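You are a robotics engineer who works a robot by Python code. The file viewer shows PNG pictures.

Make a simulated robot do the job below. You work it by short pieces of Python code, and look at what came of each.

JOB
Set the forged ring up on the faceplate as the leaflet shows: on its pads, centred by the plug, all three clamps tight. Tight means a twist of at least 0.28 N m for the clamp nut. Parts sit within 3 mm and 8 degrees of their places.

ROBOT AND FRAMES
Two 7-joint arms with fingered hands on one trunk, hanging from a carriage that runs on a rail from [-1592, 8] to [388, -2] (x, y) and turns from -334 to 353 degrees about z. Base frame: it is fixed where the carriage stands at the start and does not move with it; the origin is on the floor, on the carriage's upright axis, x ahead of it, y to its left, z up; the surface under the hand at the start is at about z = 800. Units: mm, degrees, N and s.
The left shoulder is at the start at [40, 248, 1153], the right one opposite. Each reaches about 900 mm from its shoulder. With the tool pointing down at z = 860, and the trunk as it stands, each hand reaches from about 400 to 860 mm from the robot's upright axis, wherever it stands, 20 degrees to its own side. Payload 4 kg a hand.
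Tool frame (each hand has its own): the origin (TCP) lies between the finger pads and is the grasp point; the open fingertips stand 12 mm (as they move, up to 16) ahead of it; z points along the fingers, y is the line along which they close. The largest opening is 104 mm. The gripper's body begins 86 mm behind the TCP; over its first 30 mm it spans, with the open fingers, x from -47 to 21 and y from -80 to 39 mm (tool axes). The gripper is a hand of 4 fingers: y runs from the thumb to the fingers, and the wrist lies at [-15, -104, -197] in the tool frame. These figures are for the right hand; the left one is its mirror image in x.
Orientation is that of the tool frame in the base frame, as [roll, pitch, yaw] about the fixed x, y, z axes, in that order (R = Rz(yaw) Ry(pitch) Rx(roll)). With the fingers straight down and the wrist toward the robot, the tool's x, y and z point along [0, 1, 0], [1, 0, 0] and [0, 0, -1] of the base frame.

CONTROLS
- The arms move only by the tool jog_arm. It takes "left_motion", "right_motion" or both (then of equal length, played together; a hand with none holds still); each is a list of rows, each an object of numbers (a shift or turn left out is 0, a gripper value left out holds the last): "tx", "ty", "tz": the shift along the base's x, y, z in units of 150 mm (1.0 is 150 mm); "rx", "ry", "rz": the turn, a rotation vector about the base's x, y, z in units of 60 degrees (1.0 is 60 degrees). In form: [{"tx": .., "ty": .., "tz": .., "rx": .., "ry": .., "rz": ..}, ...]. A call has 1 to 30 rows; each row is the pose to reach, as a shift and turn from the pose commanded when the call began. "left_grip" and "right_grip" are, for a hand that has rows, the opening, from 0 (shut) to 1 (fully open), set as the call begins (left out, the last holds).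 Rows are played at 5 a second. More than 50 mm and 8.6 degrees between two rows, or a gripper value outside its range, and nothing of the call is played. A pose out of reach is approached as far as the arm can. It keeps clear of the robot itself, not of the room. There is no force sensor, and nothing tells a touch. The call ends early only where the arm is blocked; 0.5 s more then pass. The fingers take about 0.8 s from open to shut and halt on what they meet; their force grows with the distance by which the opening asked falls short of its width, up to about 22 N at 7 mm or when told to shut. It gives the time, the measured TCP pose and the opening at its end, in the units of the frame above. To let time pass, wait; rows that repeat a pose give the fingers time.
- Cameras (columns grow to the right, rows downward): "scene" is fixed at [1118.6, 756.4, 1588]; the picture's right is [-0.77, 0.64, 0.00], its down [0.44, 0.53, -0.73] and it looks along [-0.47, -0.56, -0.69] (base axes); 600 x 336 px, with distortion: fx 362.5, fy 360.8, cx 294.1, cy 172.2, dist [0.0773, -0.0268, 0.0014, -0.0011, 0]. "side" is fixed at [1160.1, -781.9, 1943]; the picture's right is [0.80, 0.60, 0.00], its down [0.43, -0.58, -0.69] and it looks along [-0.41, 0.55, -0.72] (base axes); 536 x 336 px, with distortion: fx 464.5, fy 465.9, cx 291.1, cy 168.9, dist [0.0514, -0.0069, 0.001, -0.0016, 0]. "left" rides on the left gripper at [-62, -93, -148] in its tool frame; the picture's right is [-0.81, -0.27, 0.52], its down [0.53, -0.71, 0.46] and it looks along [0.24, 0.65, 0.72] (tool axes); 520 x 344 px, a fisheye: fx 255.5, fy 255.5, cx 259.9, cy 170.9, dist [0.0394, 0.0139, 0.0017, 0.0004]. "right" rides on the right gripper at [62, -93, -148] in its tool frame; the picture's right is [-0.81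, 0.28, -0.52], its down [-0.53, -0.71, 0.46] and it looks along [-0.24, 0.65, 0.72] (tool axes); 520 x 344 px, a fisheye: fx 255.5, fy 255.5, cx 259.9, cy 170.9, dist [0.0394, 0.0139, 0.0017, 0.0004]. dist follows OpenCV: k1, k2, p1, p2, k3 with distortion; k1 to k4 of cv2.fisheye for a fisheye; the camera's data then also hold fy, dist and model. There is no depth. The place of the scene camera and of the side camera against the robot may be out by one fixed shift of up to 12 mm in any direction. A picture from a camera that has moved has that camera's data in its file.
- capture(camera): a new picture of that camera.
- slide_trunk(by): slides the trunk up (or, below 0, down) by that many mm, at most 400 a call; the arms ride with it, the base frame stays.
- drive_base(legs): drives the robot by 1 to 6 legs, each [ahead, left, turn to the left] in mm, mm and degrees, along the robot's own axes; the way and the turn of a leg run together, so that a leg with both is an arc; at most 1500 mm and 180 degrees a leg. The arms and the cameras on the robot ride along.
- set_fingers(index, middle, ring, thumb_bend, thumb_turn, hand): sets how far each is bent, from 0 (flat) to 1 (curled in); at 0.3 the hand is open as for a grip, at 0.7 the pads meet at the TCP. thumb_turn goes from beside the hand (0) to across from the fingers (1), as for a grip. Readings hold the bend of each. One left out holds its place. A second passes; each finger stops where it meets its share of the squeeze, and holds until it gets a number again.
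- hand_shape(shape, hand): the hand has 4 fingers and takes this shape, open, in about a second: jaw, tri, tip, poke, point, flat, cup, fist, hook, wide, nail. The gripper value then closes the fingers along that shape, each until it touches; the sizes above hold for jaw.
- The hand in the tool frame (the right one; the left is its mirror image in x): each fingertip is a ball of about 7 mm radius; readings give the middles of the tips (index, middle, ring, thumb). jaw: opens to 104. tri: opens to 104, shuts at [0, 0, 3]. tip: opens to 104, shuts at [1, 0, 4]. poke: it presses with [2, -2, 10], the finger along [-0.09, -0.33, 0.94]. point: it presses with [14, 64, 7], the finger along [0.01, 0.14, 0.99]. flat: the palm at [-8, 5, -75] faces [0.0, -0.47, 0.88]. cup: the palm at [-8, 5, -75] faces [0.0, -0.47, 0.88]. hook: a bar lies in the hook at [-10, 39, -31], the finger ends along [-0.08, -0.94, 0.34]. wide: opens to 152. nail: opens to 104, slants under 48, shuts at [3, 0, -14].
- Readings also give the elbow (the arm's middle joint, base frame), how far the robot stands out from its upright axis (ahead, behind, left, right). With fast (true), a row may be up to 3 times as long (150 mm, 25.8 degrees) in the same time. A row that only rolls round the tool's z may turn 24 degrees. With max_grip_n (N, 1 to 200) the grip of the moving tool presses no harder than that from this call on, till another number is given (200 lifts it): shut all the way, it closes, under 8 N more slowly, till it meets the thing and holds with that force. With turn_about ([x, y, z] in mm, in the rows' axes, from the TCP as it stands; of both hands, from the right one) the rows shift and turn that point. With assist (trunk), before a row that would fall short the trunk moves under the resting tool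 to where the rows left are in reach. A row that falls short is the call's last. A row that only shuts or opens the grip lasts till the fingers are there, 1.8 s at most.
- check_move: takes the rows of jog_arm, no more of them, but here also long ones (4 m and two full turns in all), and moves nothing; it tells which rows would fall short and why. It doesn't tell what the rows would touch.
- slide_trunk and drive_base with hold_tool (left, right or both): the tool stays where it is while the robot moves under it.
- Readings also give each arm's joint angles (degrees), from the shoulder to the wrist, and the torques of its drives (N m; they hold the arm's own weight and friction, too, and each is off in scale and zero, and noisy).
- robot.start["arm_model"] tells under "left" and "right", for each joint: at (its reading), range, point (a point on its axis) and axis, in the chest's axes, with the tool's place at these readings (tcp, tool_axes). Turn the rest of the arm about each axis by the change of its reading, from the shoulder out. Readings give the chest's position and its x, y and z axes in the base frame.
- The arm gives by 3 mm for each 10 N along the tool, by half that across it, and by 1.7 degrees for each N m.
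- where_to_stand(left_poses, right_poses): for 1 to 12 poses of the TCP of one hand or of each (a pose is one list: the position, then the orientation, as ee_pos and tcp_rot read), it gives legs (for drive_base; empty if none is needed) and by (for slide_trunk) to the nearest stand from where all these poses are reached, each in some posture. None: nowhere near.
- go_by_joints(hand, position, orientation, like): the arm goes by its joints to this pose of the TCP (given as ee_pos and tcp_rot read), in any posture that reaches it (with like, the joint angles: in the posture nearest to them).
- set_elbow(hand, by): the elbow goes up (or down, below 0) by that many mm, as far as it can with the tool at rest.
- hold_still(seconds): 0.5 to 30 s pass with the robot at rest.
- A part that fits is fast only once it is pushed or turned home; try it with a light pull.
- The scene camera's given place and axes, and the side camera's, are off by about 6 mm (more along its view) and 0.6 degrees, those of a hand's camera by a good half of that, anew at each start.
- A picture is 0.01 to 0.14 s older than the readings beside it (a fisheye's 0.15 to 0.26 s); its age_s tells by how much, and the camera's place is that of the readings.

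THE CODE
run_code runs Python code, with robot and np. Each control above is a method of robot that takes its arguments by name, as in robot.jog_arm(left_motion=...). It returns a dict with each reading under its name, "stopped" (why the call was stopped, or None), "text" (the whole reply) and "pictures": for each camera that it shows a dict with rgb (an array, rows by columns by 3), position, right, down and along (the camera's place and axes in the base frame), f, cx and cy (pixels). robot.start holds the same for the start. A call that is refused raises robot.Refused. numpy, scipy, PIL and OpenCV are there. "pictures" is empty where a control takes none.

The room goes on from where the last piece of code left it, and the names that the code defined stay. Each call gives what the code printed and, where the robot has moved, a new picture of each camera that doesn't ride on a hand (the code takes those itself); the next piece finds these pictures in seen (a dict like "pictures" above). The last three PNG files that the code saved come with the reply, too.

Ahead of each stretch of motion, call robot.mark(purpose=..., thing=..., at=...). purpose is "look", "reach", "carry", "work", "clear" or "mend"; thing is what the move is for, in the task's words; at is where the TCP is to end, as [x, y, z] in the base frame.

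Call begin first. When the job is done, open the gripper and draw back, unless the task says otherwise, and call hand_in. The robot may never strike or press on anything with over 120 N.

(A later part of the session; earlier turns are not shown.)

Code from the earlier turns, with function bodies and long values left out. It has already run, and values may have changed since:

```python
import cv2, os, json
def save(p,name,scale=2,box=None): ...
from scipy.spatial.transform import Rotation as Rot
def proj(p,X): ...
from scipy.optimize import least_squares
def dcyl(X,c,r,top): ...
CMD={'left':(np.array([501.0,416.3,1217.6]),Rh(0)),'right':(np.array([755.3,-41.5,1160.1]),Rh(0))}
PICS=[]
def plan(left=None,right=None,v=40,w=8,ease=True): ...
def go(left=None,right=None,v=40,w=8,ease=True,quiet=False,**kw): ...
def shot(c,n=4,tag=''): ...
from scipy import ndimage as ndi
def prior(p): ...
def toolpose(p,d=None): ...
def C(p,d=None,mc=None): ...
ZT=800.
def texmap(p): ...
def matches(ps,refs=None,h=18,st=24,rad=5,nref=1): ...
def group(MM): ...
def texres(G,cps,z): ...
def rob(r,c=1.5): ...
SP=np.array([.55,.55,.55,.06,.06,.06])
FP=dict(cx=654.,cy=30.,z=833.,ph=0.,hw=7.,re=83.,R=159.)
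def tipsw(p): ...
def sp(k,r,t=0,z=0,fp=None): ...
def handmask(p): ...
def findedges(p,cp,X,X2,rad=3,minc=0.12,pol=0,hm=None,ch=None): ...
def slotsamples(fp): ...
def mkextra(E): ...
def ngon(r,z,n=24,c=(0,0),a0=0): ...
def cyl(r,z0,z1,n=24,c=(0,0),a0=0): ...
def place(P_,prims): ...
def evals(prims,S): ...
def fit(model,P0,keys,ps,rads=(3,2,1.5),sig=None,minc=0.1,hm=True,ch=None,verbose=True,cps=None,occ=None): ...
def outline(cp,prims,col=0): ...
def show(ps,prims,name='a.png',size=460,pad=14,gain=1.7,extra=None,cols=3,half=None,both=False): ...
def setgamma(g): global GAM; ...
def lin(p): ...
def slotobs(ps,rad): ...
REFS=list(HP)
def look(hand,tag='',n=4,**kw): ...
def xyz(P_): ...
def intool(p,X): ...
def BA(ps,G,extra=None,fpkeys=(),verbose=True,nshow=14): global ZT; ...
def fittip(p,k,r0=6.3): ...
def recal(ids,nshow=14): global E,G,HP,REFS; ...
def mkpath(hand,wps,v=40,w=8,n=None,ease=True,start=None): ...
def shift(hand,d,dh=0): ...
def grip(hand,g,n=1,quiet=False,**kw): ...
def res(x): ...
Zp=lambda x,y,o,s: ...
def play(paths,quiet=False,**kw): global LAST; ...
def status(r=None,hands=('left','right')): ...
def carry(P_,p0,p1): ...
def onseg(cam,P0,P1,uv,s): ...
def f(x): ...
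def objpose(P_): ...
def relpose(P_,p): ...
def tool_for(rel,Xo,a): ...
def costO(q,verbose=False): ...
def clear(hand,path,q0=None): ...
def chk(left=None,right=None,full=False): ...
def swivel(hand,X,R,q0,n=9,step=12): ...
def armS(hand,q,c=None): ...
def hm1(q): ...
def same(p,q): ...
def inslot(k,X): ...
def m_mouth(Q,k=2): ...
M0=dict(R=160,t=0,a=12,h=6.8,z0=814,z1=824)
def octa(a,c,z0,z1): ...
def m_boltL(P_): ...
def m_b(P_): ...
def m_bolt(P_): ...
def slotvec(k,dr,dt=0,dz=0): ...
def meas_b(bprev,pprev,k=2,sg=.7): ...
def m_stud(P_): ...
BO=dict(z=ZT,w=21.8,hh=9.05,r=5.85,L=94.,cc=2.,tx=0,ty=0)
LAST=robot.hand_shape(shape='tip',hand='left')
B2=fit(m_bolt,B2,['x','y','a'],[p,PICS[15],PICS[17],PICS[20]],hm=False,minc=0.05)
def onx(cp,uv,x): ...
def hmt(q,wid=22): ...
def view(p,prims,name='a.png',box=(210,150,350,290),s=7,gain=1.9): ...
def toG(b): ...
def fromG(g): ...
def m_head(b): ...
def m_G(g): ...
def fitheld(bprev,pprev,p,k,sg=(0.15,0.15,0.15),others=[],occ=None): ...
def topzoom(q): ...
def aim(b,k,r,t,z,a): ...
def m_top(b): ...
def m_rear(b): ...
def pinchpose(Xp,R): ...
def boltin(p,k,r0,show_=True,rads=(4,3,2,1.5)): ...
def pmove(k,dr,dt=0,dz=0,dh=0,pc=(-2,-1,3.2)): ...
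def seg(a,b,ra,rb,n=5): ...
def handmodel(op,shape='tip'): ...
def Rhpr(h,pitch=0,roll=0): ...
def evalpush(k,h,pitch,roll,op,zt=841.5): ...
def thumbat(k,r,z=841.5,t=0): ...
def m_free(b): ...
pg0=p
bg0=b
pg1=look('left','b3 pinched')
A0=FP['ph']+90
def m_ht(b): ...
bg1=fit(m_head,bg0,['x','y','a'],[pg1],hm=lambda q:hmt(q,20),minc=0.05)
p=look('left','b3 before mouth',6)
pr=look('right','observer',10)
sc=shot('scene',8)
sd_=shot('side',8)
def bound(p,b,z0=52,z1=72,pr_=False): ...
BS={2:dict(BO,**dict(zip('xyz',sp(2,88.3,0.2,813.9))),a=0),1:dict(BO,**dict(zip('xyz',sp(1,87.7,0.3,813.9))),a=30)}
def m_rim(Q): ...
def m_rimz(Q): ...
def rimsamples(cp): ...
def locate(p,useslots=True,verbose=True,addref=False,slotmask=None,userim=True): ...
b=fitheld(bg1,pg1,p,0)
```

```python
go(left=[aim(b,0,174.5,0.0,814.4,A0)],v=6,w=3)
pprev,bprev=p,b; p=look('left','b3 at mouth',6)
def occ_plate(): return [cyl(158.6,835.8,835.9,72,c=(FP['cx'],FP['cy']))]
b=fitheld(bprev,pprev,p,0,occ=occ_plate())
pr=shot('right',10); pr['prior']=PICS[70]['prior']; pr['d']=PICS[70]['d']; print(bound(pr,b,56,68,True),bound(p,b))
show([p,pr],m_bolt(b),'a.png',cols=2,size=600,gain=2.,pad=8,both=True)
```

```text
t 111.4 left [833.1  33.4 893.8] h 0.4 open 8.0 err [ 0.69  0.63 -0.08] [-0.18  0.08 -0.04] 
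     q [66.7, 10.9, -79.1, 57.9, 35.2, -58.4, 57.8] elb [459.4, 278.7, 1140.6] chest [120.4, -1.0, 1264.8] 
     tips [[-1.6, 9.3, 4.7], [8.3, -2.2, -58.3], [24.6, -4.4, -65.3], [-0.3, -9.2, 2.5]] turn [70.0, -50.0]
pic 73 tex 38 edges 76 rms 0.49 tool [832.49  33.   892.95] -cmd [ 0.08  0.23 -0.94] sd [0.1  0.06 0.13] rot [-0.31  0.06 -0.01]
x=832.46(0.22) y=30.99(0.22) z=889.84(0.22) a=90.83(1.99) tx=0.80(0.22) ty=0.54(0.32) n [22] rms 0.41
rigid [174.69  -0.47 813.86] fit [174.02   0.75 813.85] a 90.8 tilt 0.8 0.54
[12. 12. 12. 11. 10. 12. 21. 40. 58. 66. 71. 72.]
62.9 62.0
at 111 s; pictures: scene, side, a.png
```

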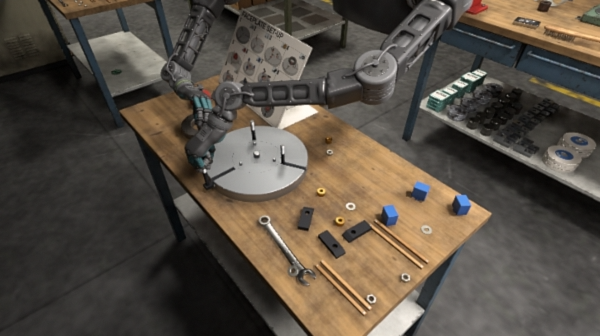

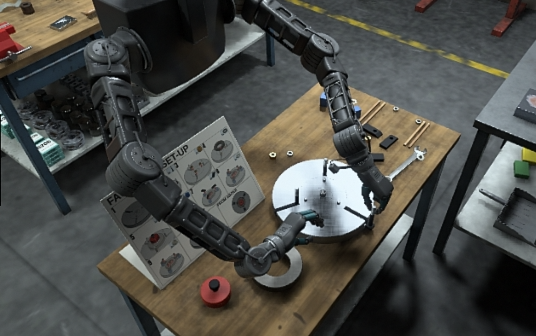

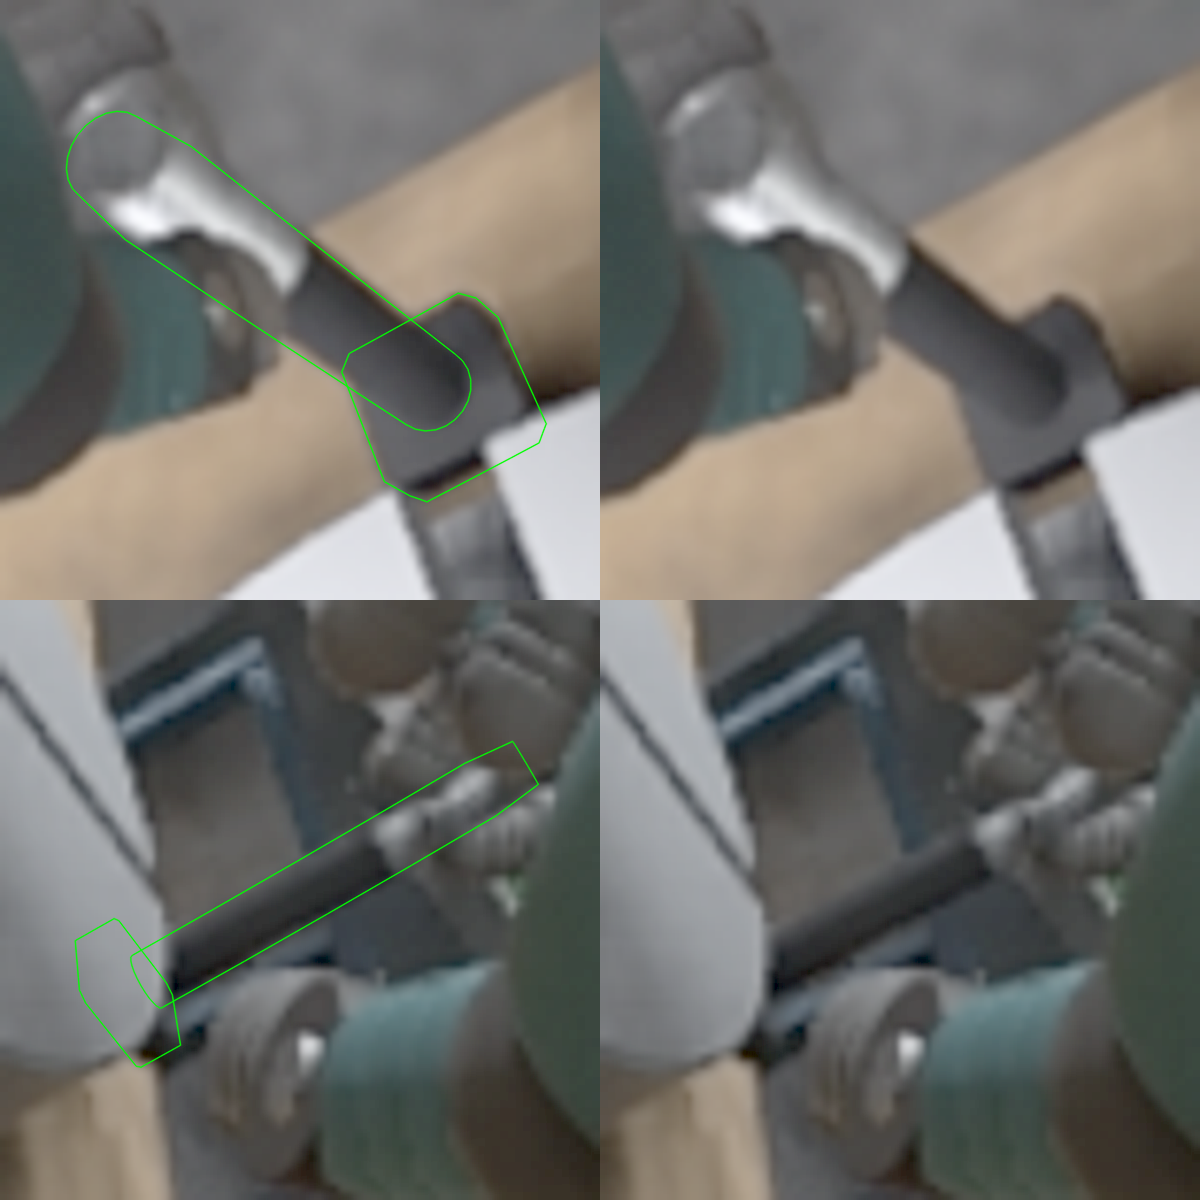

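```python
robot.mark(purpose='work',thing='third T-bolt into its slot',at=(CMD['left'][0]+slotvec(0,-20)).tolist())
go(left=[shift('left',slotvec(0,-1.5,-0.8,0.2))+(1.5,),shift('left',slotvec(0,-6,-0.8,0.2))],v=2.5,quiet=True)
pprev,bprev=p,b; p=look('left','b3 entering',6)
b=fitheld(bprev,pprev,p,0,occ=occ_plate())
pr=shot('right',10); pr['prior']=PICS[70]['prior']; pr['d']=PICS[70]['d']; print(bound(pr,b,56,68,True),bound(p,b),p['tips'])
show([p],m_bolt(b),'a.png',cols=2,size=700,gain=2.,pad=8,both=True)
```

```text
pic 75 tex 48 edges 81 rms 0.52 tool [826.02  31.33 894.47] -cmd [-0.39 -0.67  0.38] sd [0.09 0.06 0.09] rot [-0.29  0.02 -0.09]
x=826.00(0.22) y=29.30(0.22) z=891.35(0.22) a=91.96(2.27) tx=0.15(0.22) ty=-2.08(0.31) n [21] rms 0.39
rigid [167.6   -0.93 815.37] fit [171.05  -1.83 815.4 ] a 92.0 tilt 0.15 -2.08
[11. 12. 10.  9.  7. 15. 35. 64. 81. 79. 70. 66.]
62.4 61.9 [[ -1.6   9.3   4.7]
 [  8.3  -2.2 -58.3]
 [ 24.6  -4.4 -65.3]
 [ -0.3  -9.2   2.5]]
at 113 s; pictures: scene, side, a.png
```

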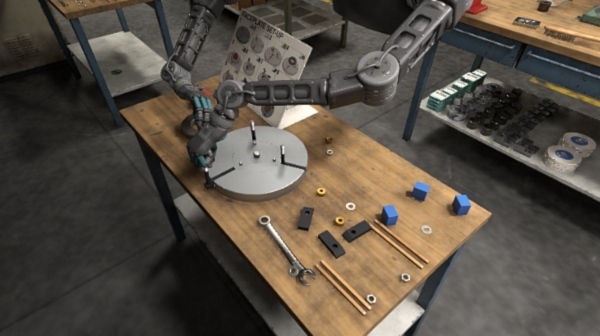

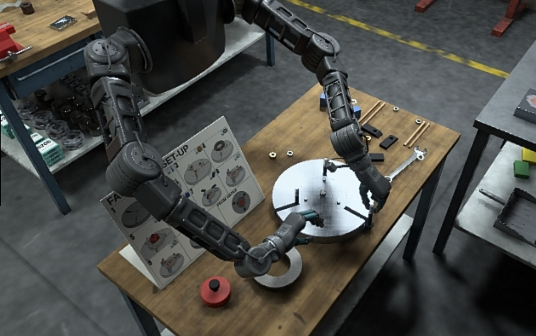

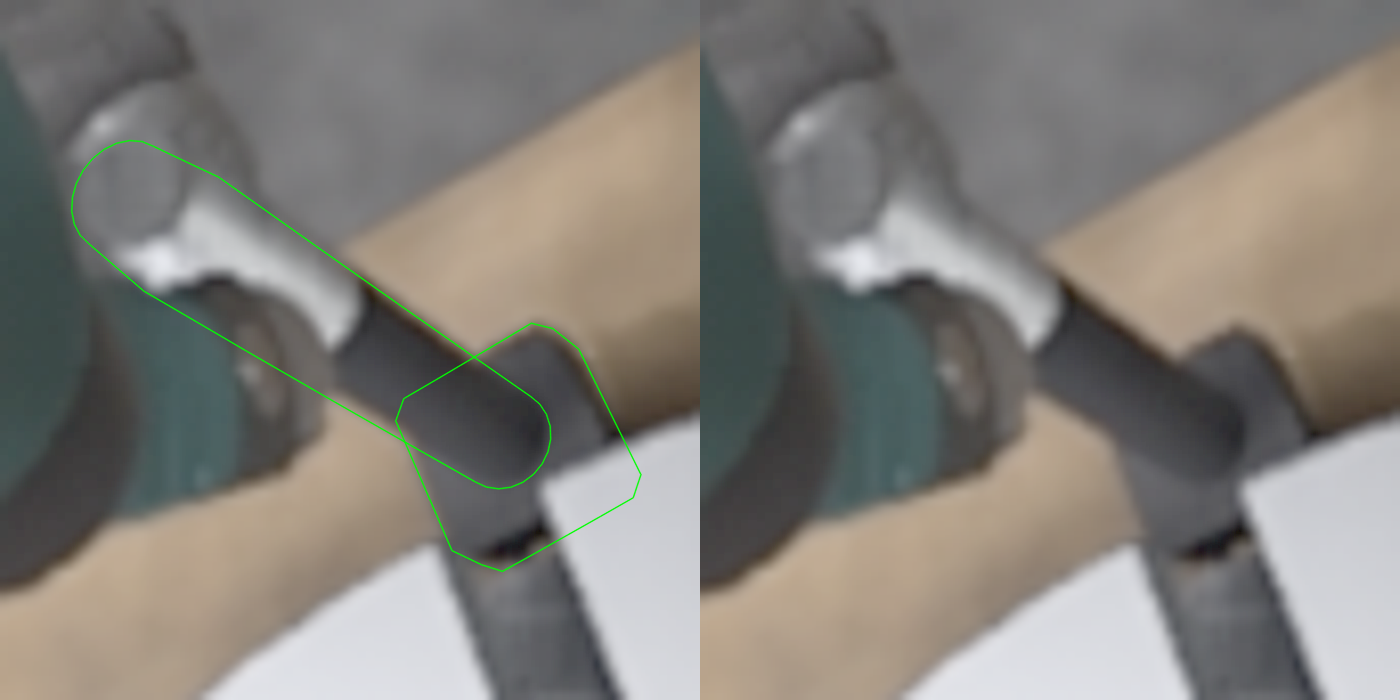

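```python
def step3(dr,dt,dz,dh=0,v=1.5):
    global p,b,pr,pprev,bprev
    go(left=[shift('left',slotvec(0,dr,dt,dz),dh)],v=v,quiet=True)
    pprev,bprev=p,b; p=look('left','b3 entering',6)
    b=fitheld(bprev,pprev,p,0,occ=occ_plate())
    pr=shot('right',10); pr['prior']=PICS[70]['prior']; pr['d']=PICS[70]['d']; print(bound(pr,b,56,68,True),bound(p,b),p['tips'][[0,3]])
    show([p],m_bolt(b),'a.png',cols=2,size=700,gain=2.,pad=8,both=True)
step3(0,1.1,-0.9,-1.5)
```

```text
pic 77 tex 48 edges 81 rms 0.51 tool [825.93  33.14 892.72] -cmd [-0.48  0.04 -0.46] sd [0.08 0.06 0.09] rot [-0.33 -0.09  0.18]
x=825.88(0.22) y=31.08(0.22) z=889.60(0.22) a=90.90(3.46) tx=-0.32(0.28) ty=0.31(0.37) n [18] rms 0.48
rigid [171.08  -0.13 813.67] fit [167.76  -0.68 813.6 ] a 90.9 tilt -0.32 0.31
[11. 11. 10.  9.  9. 10. 14. 24. 38. 53. 66. 75.]
64.4 62.3 [[-1.6  9.3  4.7]
 [-0.3 -9.2  2.5]]
at 114 s; pictures: scene, side, a.png
```

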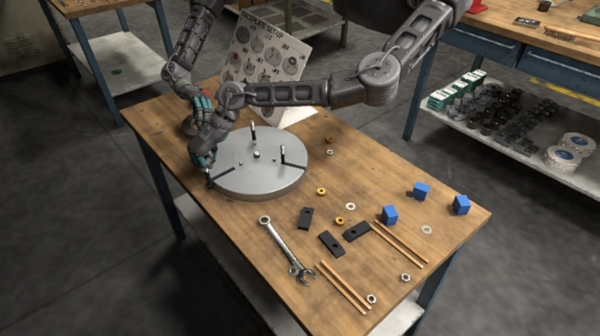

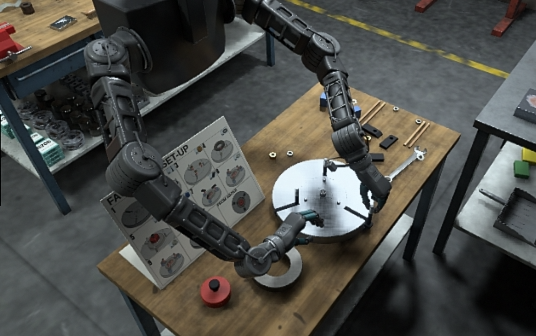

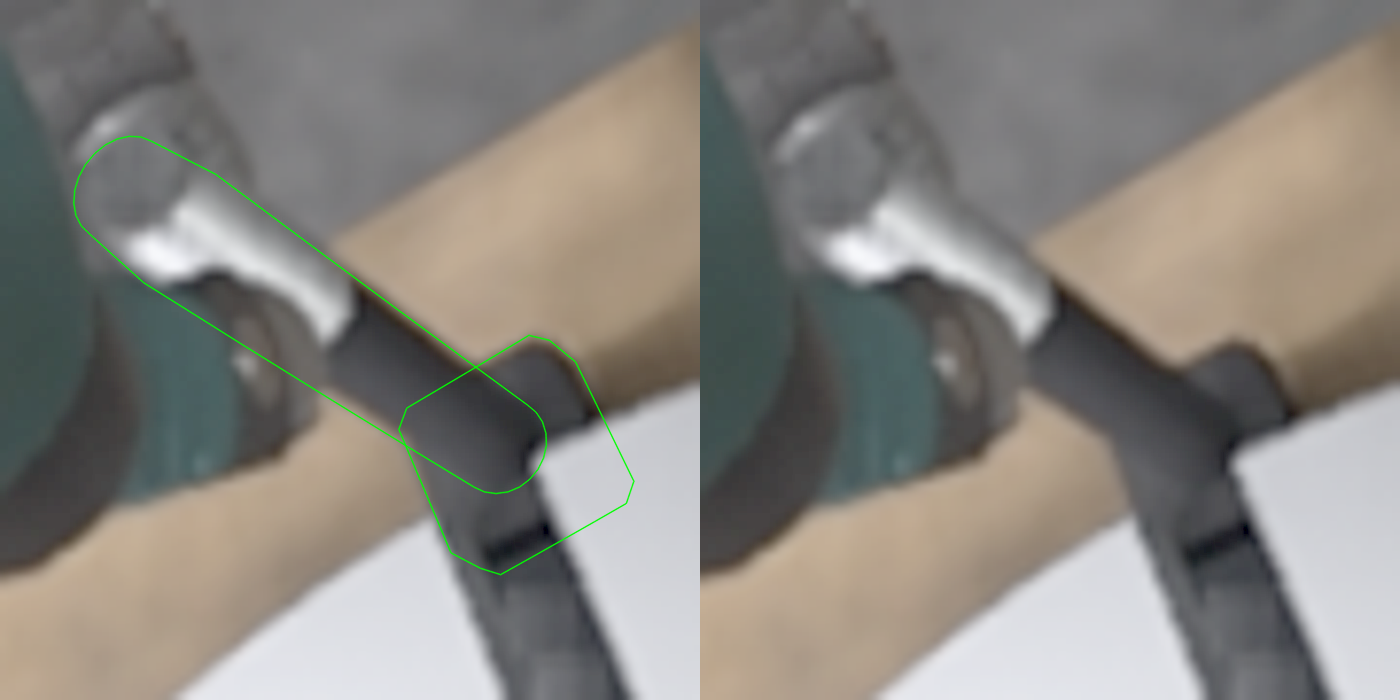

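```python
step3(-6,0.4,0,0,v=2)
```

```text
pic 79 tex 49 edges 82 rms 0.46 tool [820.4   33.3  892.72] -cmd [-0.02 -0.24 -0.46] sd [0.08 0.06 0.07] rot [-0.3  -0.08  0.21]
x=820.35(0.22) y=31.22(0.22) z=889.60(0.22) a=90.28(6.82) tx=-0.06(0.62) ty=0.73(0.59) n [10] rms 0.37
rigid [162.21  -0.5  813.6 ] fit [161.66  -0.23 813.6 ] a 90.3 tilt -0.06 0.73
[12. 11. 11. 10.  9. 11. 22. 43. 61. 66. 65. 62.]
62.8 62.1 [[ -1.6   9.3   4.7]
 [ -0.4 -10.9   3.3]]
at 115 s; pictures: scene, side, a.png
```

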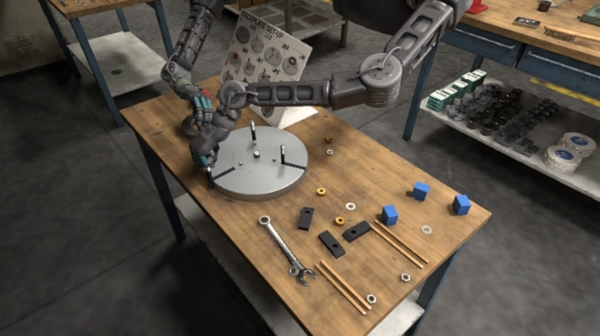

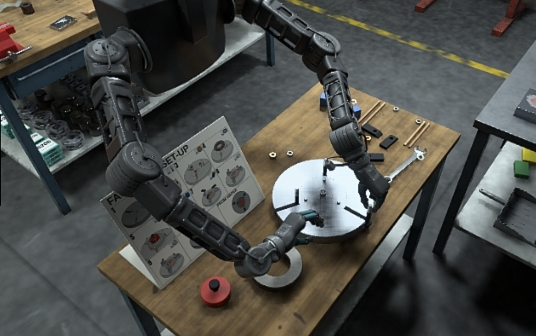

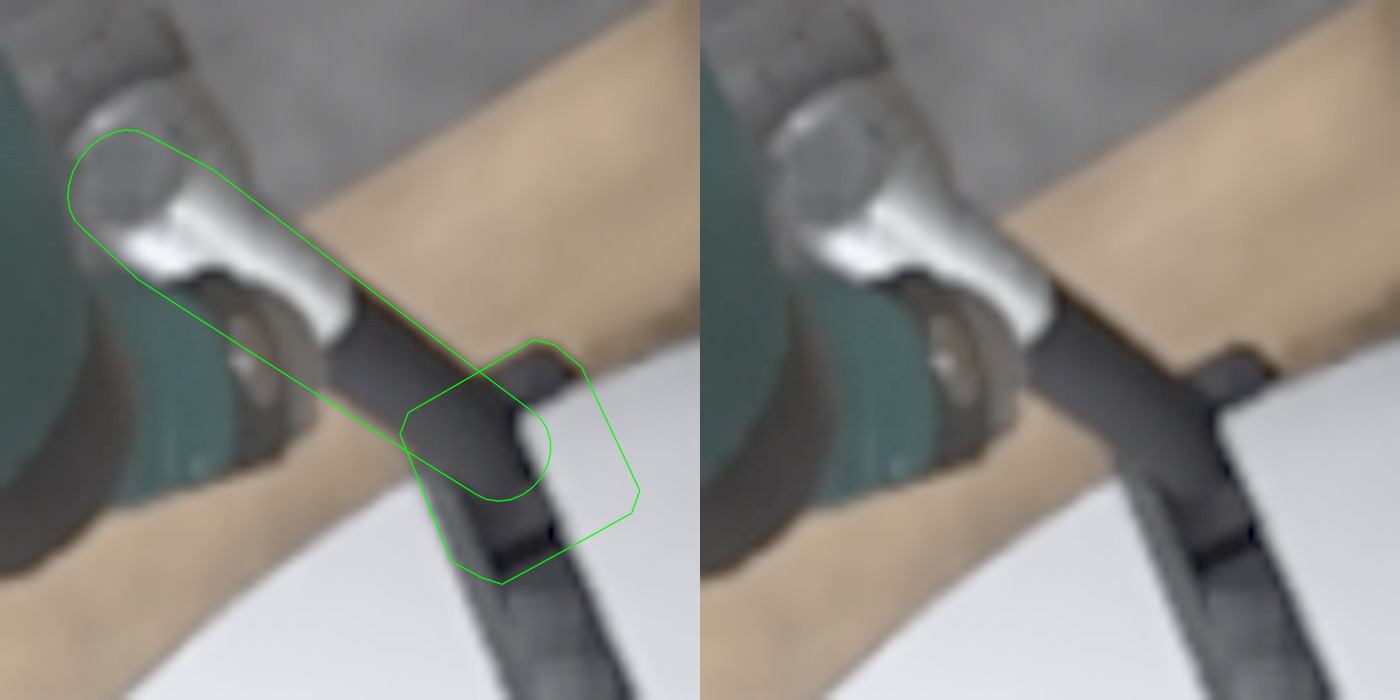

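```python
step3(-7,0.1,0,0,v=2.5)
def evalidx(k,h,pitch,roll,op,zt=841.5,r0=156):
    R=Rhpr(h,pitch,roll); S=handmodel(op); T=np.array([0,op/2+7.5,4]); out=[]
    it=np.argmin(np.linalg.norm(S[:,:3]-T,axis=1)); keep=np.linalg.norm(S[:,:3]-T,axis=1)>5
    S=np.vstack([S[keep],[0,-op/2-7.5,3,7]])
    for r in np.linspace(r0,88,14):
        X=sp(k,r+13,0,zt)-R@T; W=S[:,:3]@R.T+X; c=sp(k,r,0,0)
        d1=dcyl(W,c,6,908)-S[:,3]; d2=W[:,2]-836-S[:,3]
        d3=np.min([dcyl(W,sp(j,60),5,846) for j in range(3)]+[dcyl(W,sp(0,0),10,852),dcyl(W,sp(2,88),6,908),dcyl(W,sp(1,88),6,908)],0)-S[:,3]
        out.append((d1.min(),d2.min(),d3.min()))
    return np.min(out,0)
res_=[]
for h in (-15,-25,-35,-45):
  for pitch in (-6,-12,-18):
    for roll in (-10,-18,-26):
      for op in (52,70):
        e=evalidx(0,h,pitch,roll,op); res_.append((round(e.min(),1),h,pitch,roll,op,e))
for r_ in sorted(res_,key=lambda a:-a[0])[:14]: print(r_)
```

```text
pic 81 tex 47 edges 81 rms 0.49 tool [814.04  33.61 893.16] -cmd [ 0.63 -0.05 -0.02] sd [0.08 0.06 0.07] rot [-0.32 -0.1   0.25]
x=814.01(0.22) y=31.53(0.22) z=890.04(0.22) a=90.33(11.99) tx=-1.70(0.96) ty=-0.88(1.30) n [5] rms 0.36
rigid [155.33   0.02 814.04] fit [157.47  -2.11 814.08] a 90.3 tilt -1.7 -0.88
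[11. 10.  9.  8.  7. 14. 31. 54. 60. 56. 49. 41.]
62.3 61.6 [[ -1.6   9.3   4.7]
 [ -0.4 -10.9   3.3]]
(np.float64(3.5), -25, -6, -10, 52, array([ 4.14,  3.46, 16.28]))
(np.float64(3.5), -35, -6, -10, 52, array([ 3.96,  3.46, 26.28]))
(np.float64(3.5), -35, -6, -10, 70, array([ 3.66,  3.46, 32.92]))
(np.float64(3.5), -45, -6, -10, 52, array([ 3.68,  3.46, 32.58]))
(np.float64(3.5), -45, -6, -10, 70, array([ 3.68,  3.46, 32.58]))
(np.float64(3.3), -15, -6, -18, 52, array([4.41, 3.26, 5.83]))
(np.float64(3.3), -15, -6, -18, 70, array([ 4.41,  3.26, 10.61]))
(np.float64(3.3), -25, -6, -18, 52, array([ 4.43,  3.26, 16.4 ]))
(np.float64(3.3), -25, -6, -18, 70, array([ 4.43,  3.26, 24.06]))
(np.float64(3.3), -35, -6, -18, 52, array([ 4.35,  3.26, 26.39]))
(np.float64(3.3), -35, -6, -18, 70, array([ 4.35,  3.26, 33.34]))
(np.float64(3.3), -45, -6, -18, 52, array([ 4.16,  3.26, 33.1 ]))
(np.float64(3.3), -45, -6, -18, 70, array([ 4.16,  3.26, 33.1 ]))
(np.float64(2.9), -15, -6, -26, 52, array([4.61, 2.95, 5.94]))
at 117 s; pictures: scene, side, a.png
```

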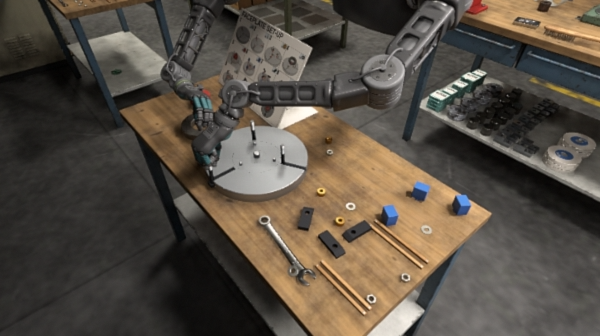

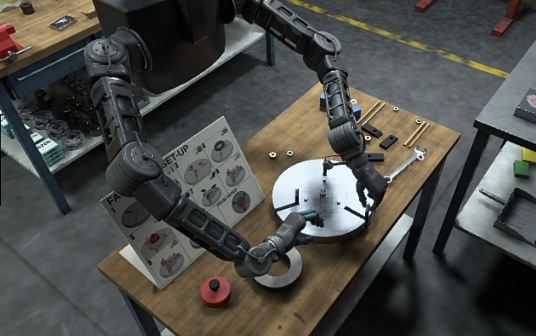

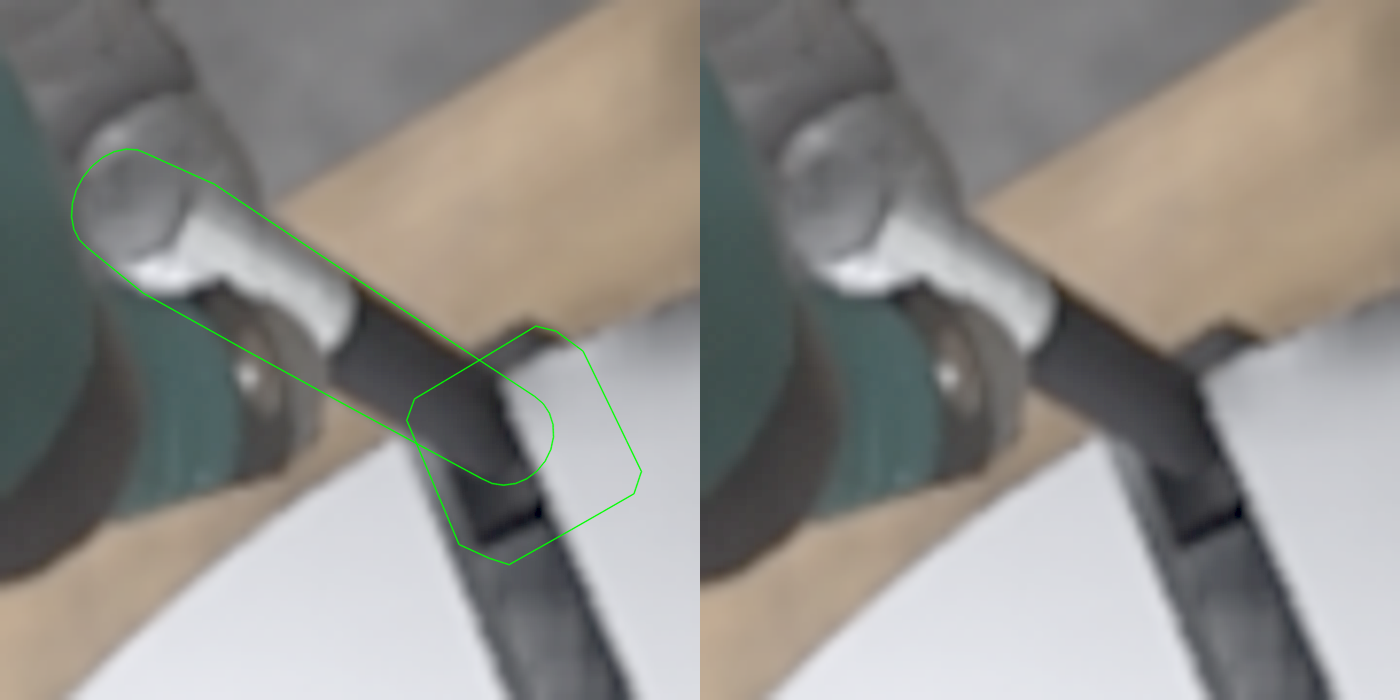

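```python
grip('left',0.5,2,quiet=True)
Rq=Rhpr(-28,-6,-14); TI=np.array(LAST['left_fingertips'][0]); print(TI); TI=np.array([0,33.3,4.])
def idxat(k,r,z=841.5,t=0): return (sp(k,r,t,z)-Rq@TI,Rq)
lw=[idxat(0,184,875),idxat(0,180,843)]
S=handmodel(52)
print([round(float((dcyl(S[:,:3]@R.T+X,sp(0,160),6,908)-S[:,3]).min()),1) for X,R in plan(left=lw,v=10,w=5)['left']],chk(left=lw+[idxat(0,100)]))
p=look('left','b3 released',6)
def m_stand(b): return place(b,[(ngon(4.8,94,16),'loop'),(cyl(5.85,24,60),'hull'),(cyl(9,15,27),'occ'),(cyl(9,58,70),'occ')])
bb=fit(m_stand,dict(BO,**dict(zip('xyz',sp(0,160,0,814))),a=90),['x','y','ty'],[p],hm=False,minc=0.04,sig=dict(ty=1)); print(inslot(0,xyz(bb)))
show([p],m_bolt(bb),'a.png',cols=2,size=700,gain=2.,pad=8,both=True)
```

```text
[ 0.  33.6  4.3]
[4.6, 4.7, 5.4, 6.8, 8.5, 10.4, 11.5, 10.3, 9.2, 8.1, 7.4, 7.2, 7.2, 7.2] every row is in reach
pic 83 tex 45 edges 72 rms 0.53 tool [813.51  33.27 893.  ] -cmd [ 0.1  -0.4  -0.19] sd [0.08 0.06 0.07] rot [-0.34 -0.04  0.21]
x=820.29(1.12) y=31.06(0.25) ty=0.07(0.70) n [17] rms 1.10
[162.58  -0.3  814.  ]
at 118 s; pictures: scene, side, a.png
```

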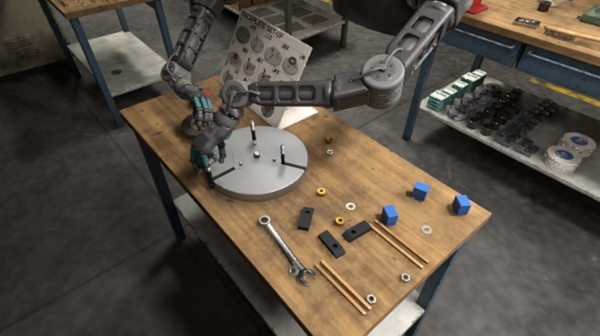

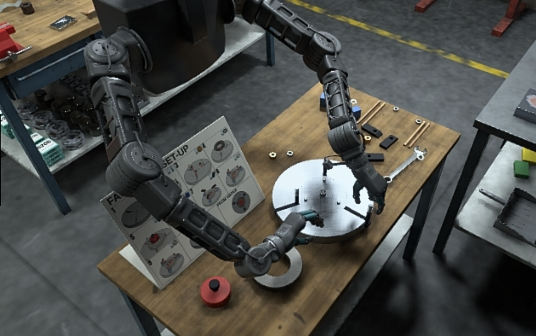

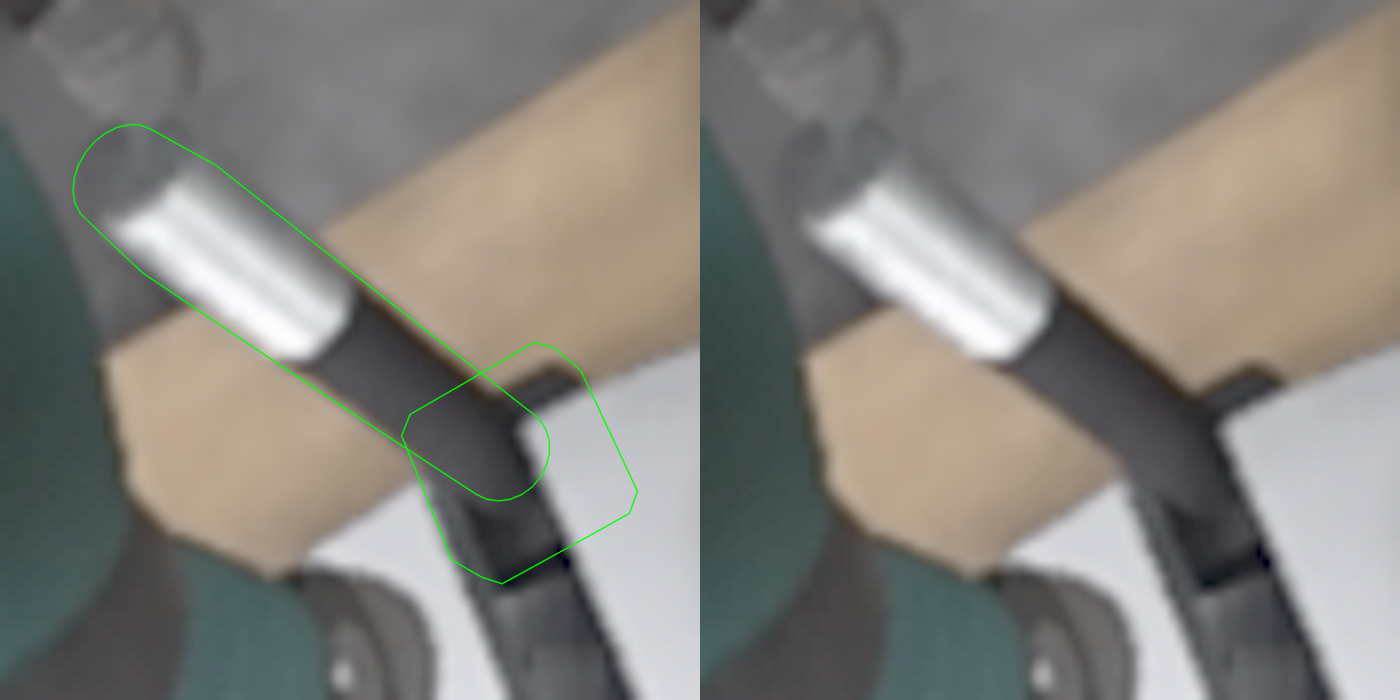

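```python
lw=[idxat(0,186,875),idxat(0,181,841.5)]
cl=[round(float((dcyl(S[:,:3]@R.T+X,sp(0,163.5),6,908)-S[:,3]).min()),1) for X,R in plan(left=lw,v=10,w=5)['left']]; print(cl)
if min(cl)>1.5:
    robot.mark(purpose='work',thing='third T-bolt along its slot',at=idxat(0,100)[0].tolist())
    go(left=lw+[idxat(0,165)+(3,)],v=10,w=5)
    p=look('left','b3 index push',6); tr=inslot(0,tipsw(p)[0]); print(tr)
    b0=dict(BO,**dict(zip('xyz',sp(0,tr[0]-13,0,814.1))),a=90)
    pr=shot('right',6); pr['prior']=PICS[70]['prior']; pr['d']=PICS[70]['d']
    show([p,pr],m_bolt(b0),'a.png',cols=2,size=600,gain=2.,pad=14,both=True)
```

```text
[3.9, 3.7, 4.4, 5.8, 7.6, 9.7, 9.8, 8.5, 7.1, 5.8, 5.0, 4.7, 4.7, 4.7]
t 122.3 left [794.7  47.6 849.2] h -27.8 open 51.8 err [0.41 0.04 0.36] [-0.19 -0.21  0.18] 
     q [61.1, 16.1, -71.1, 52.0, 72.7, -48.2, 6.3] elb [445.6, 309.1, 1116.7] chest [120.4, -1.0, 1264.3] 
     tips [[0.0, 33.6, 4.3], [7.2, -4.8, -48.3], [25.2, -7.3, -56.1], [-0.4, -33.4, 3.1]] turn [30.0, -80.0]
pic 84 tex 58 edges 81 rms 0.56 tool [794.18  47.5  849.07] -cmd [-0.11 -0.06  0.23] sd [0.07 0.05 0.09] rot [-0.03 -0.27  0.2 ]
[165.19  -0.15 841.55]
at 122 s; pictures: scene, side, a.png
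```

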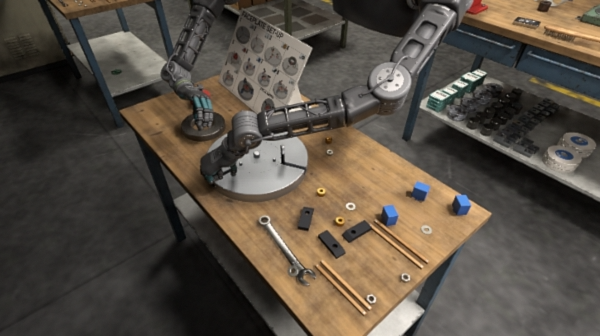

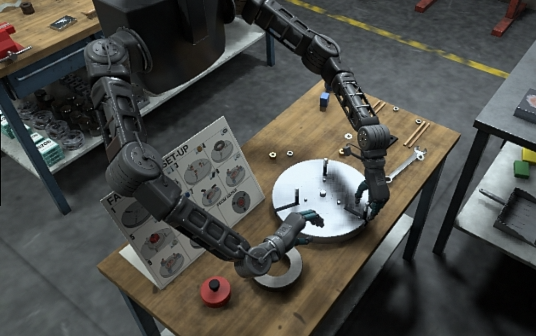

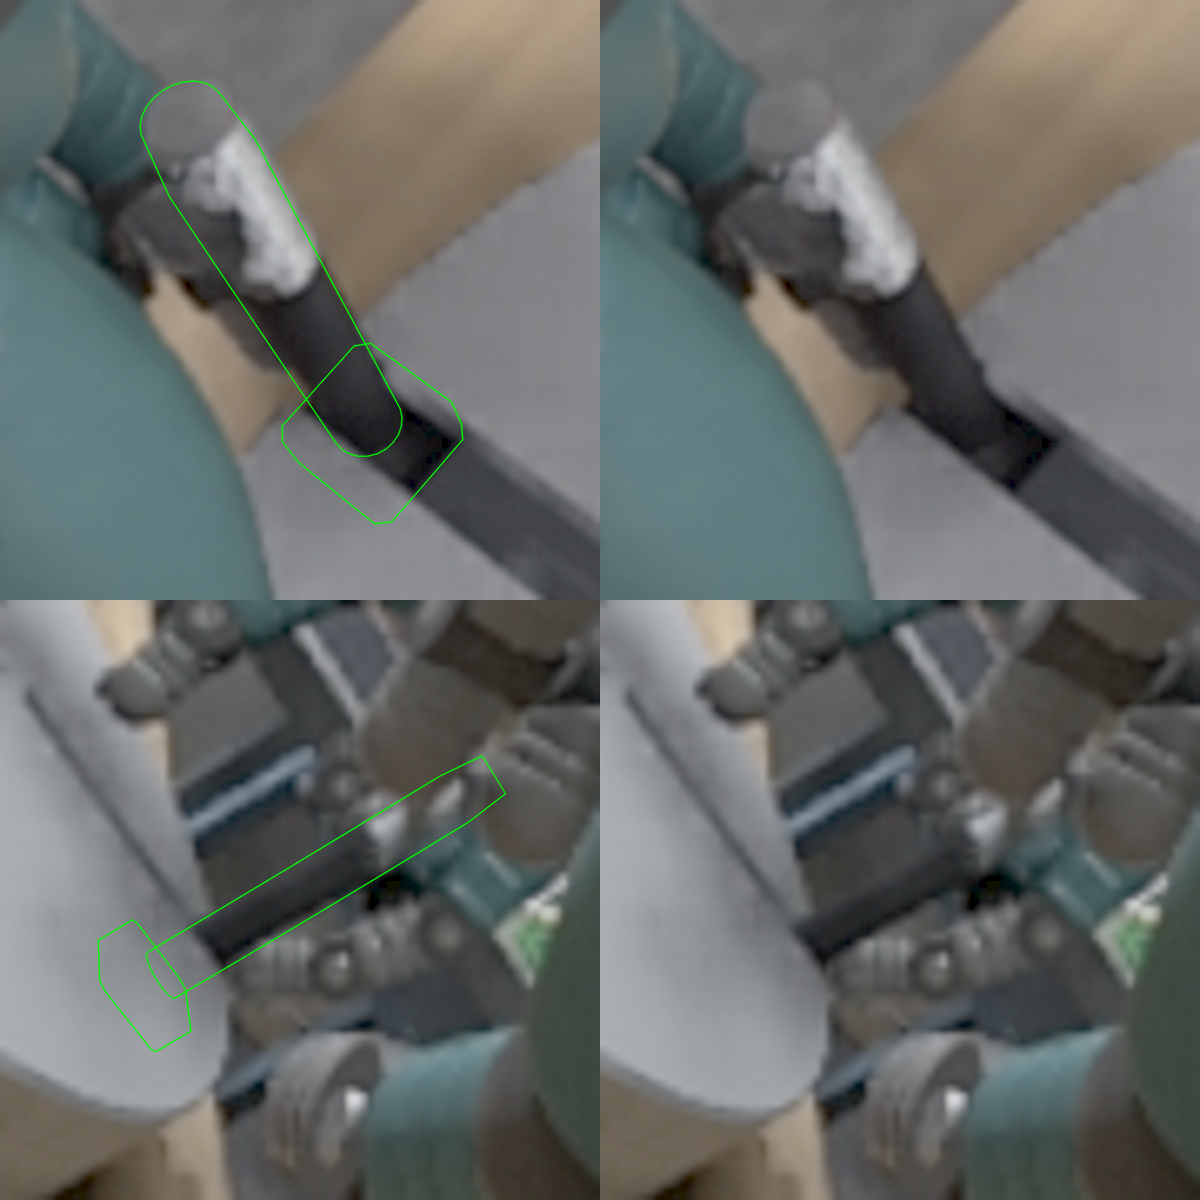

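```python
status()
```

```text
t 122.3 left [794.7  47.6 849.2] h -27.8 open 51.8 err [0.41 0.04 0.36] [-0.19 -0.21  0.18] 
     q [61.1, 16.1, -71.1, 52.0, 72.7, -48.2, 6.3] elb [445.6, 309.1, 1116.7] chest [120.4, -1.0, 1264.3] 
     tips [[0.0, 33.6, 4.3], [7.2, -4.8, -48.3], [25.2, -7.3, -56.1], [-0.4, -33.4, 3.1]] turn [30.0, -80.0]
t 122.3 right [ 735.6 -138.5  895. ] h 106.7 open 30.7 err [ 0.6 -0.5 -1. ] [-0.11 -0.19  0.26] 
     q [75.9, 35.3, -120.2, 56.4, 23.3, 62.2, 27.0] elb [427.4, -411.9, 1182.7] chest [120.4, -1.0, 1264.3] 
     tips [[6.2, 21.8, 4.4], [-10.8, 21.3, 3.0], [-27.3, 22.5, -0.2], [0.2, -23.6, 3.7]] turn None
at 122 s; pictures: none, as the robot has not moved
```

```python
robot.mark(purpose='work',thing='third T-bolt: slide to the inner end of its slot',at=[float(v) for v in idxat(0,100.2)[0]])
print(chk(left=[idxat(0,100.2)]))
go(left=[idxat(0,104)],v=8)
pl=shot('left',4,'b3 pull'); locate(pl); pr=shot('right',4,'b3 pull'); locate(pr)
print(inslot(0,tipsw(pl)[0]))
print(BO, BS)
save(pl,'l.png') if 'save' in globals() else None
save(pr,'r.png')
```

```text
every row is in reach
t 124.8 left [733.4  48.2 849.4] h -27.8 open 51.8 err [0.11 0.34 0.56] [-0.19 -0.21  0.18] 
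     q [58.0, 26.8, -74.7, 73.7, 65.1, -48.3, 21.4] elb [422.2, 370.1, 1108.3] chest [120.7, -1.7, 1262.9] 
     tips [[0.0, 33.6, 4.3], [7.2, -4.8, -48.3], [25.2, -7.3, -56.1], [-0.4, -33.4, 3.1]] turn [60.0, -110.0]
pic 86 tex 41 edges 75 rms 0.59 tool [733.58  47.98 848.76] -cmd [ 0.29  0.13 -0.08] sd [0.12 0.09 0.11] rot [-0.06 -0.29  0.19]
pic 87 tex 32 edges 175 rms 0.61 tool [ 734.42 -138.02  896.18] -cmd [-0.58 -0.02  0.18] sd [0.14 0.12 0.06] rot [-0.01 -0.15  0.22]
[104.59   0.02 841.26]
{'z': np.float64(799.9712183845171), 'w': 21.8, 'hh': 9.05, 'r': 5.85, 'L': 94.0, 'cc': 2.0, 'tx': 0, 'ty': 0} {2: {'z': np.float64(813.9), 'w': 21.8, 'hh': 9.05, 'r': 5.85, 'L': 94.0, 'cc': 2.0, 'tx': 0, 'ty': 0, 'x': np.float64(613.3651051088319), 'y': np.float64(-44.19443038116045), 'a': 0}, 1: {'z': np.float64(813.9), 'w': 21.8, 'hh': 9.05, 'r': 5.85, 'L': 94.0, 'cc': 2.0, 'tx': 0, 'ty': 0, 'x': np.float64(613.981628359852), 'y': np.float64(108.17485144543743), 'a': 30}}
at 125 s; pictures: scene, side, l.png, r.png
```

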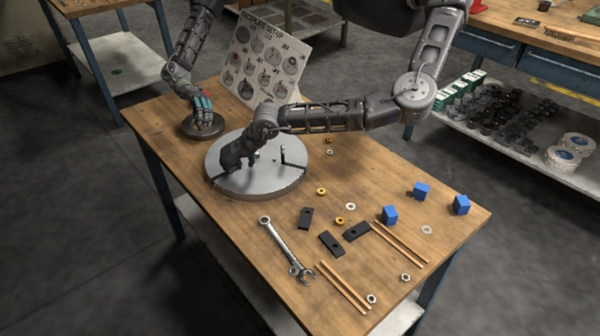

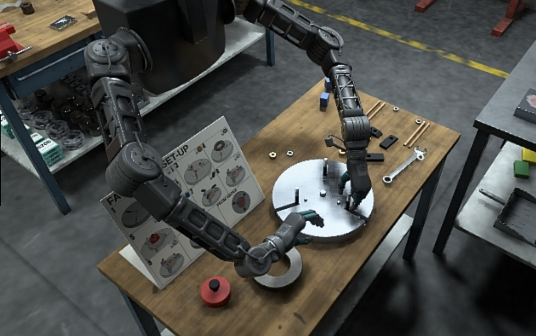

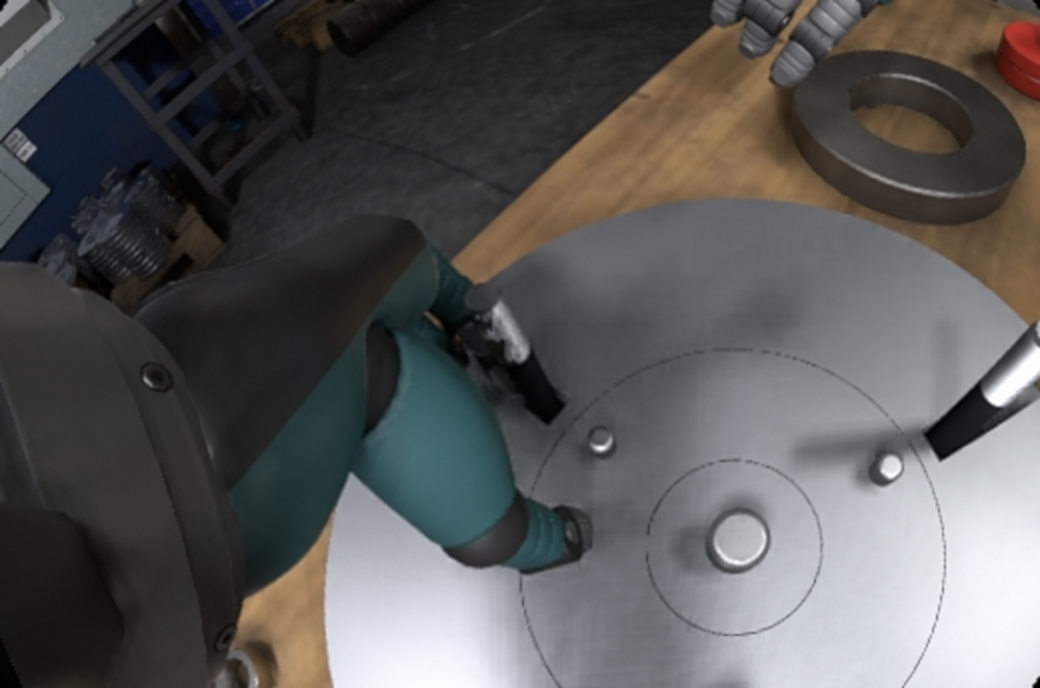

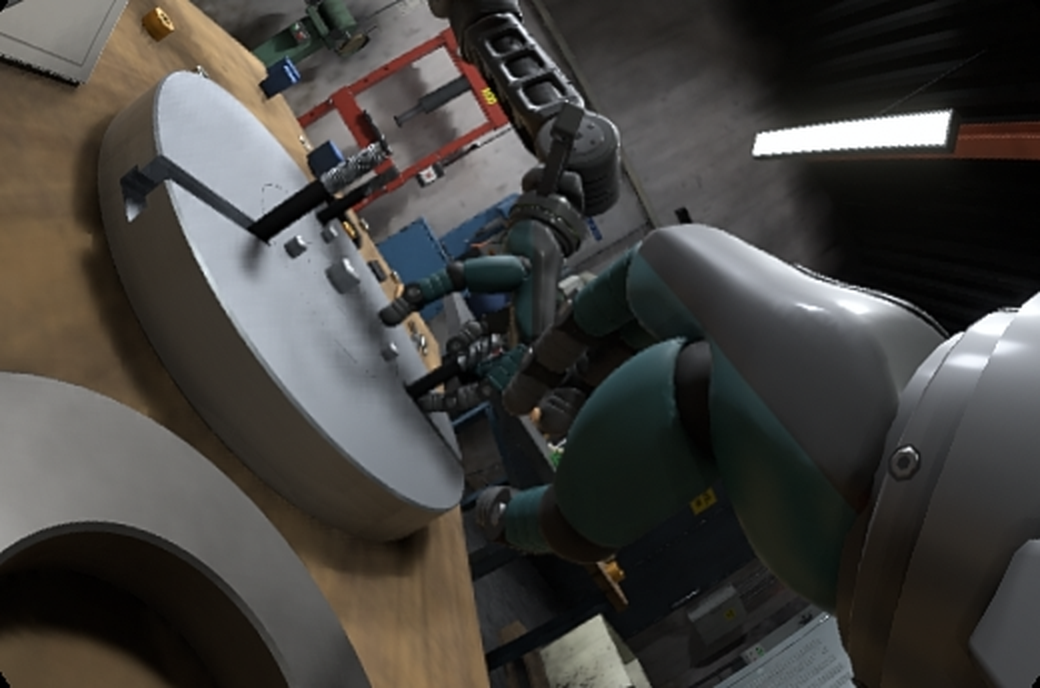

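```python
go(left=[idxat(0,99.6)],v=3)
pl=shot('left',4,'b3 home'); locate(pl); pr=shot('right',4,'b3 home'); locate(pr)
print(inslot(0,tipsw(pl)[0]))
b=dict(BS[1]); x=sp(0,88,0,0); b.update(x=x[0],y=x[1],a=0)
b=fit(m_free,b,['x','y','tx','ty'],[pl,pr],sig=dict(tx=1,ty=1),hm=False)
print(inslot(0,xyz(b)))
BS[0]=b
show([pl,pr],m_free(b),'a.png',both=True,cols=2)
```

```text
t 126.0 left [727.5  47.7 848.8] h -27.8 open 52.2 err [-1.39 -0.18 -0.04] [-0.19 -0.21  0.18] 
     q [57.7, 27.4, -74.8, 74.9, 64.4, -48.3, 22.4] elb [420.9, 368.4, 1108.2] chest [120.8, -1.6, 1262.9] 
     tips [[0.0, 33.6, 4.3], [7.2, -4.8, -48.3], [25.2, -7.3, -56.1], [-0.4, -33.4, 3.1]] turn [60.0, -110.0]
pic 88 tex 36 edges 76 rms 0.69 tool [728.85  47.4  848.33] -cmd [-0.04 -0.48 -0.52] sd [0.12 0.09 0.11] rot [-0.07 -0.26  0.2 ]
pic 89 tex 34 edges 176 rms 0.68 tool [ 734.4  -137.9   896.16] -cmd [-0.6   0.1   0.16] sd [0.14 0.12 0.06] rot [-0.03 -0.15  0.23]
[ 99.85  -0.58 840.81]
x=744.49(0.33) y=31.35(0.25) tx=-0.08(0.22) ty=0.03(0.28) n [59, 62] rms 0.91
[ 86.77  -0.39 813.9 ]
at 126 s; pictures: scene, side, a.png
```

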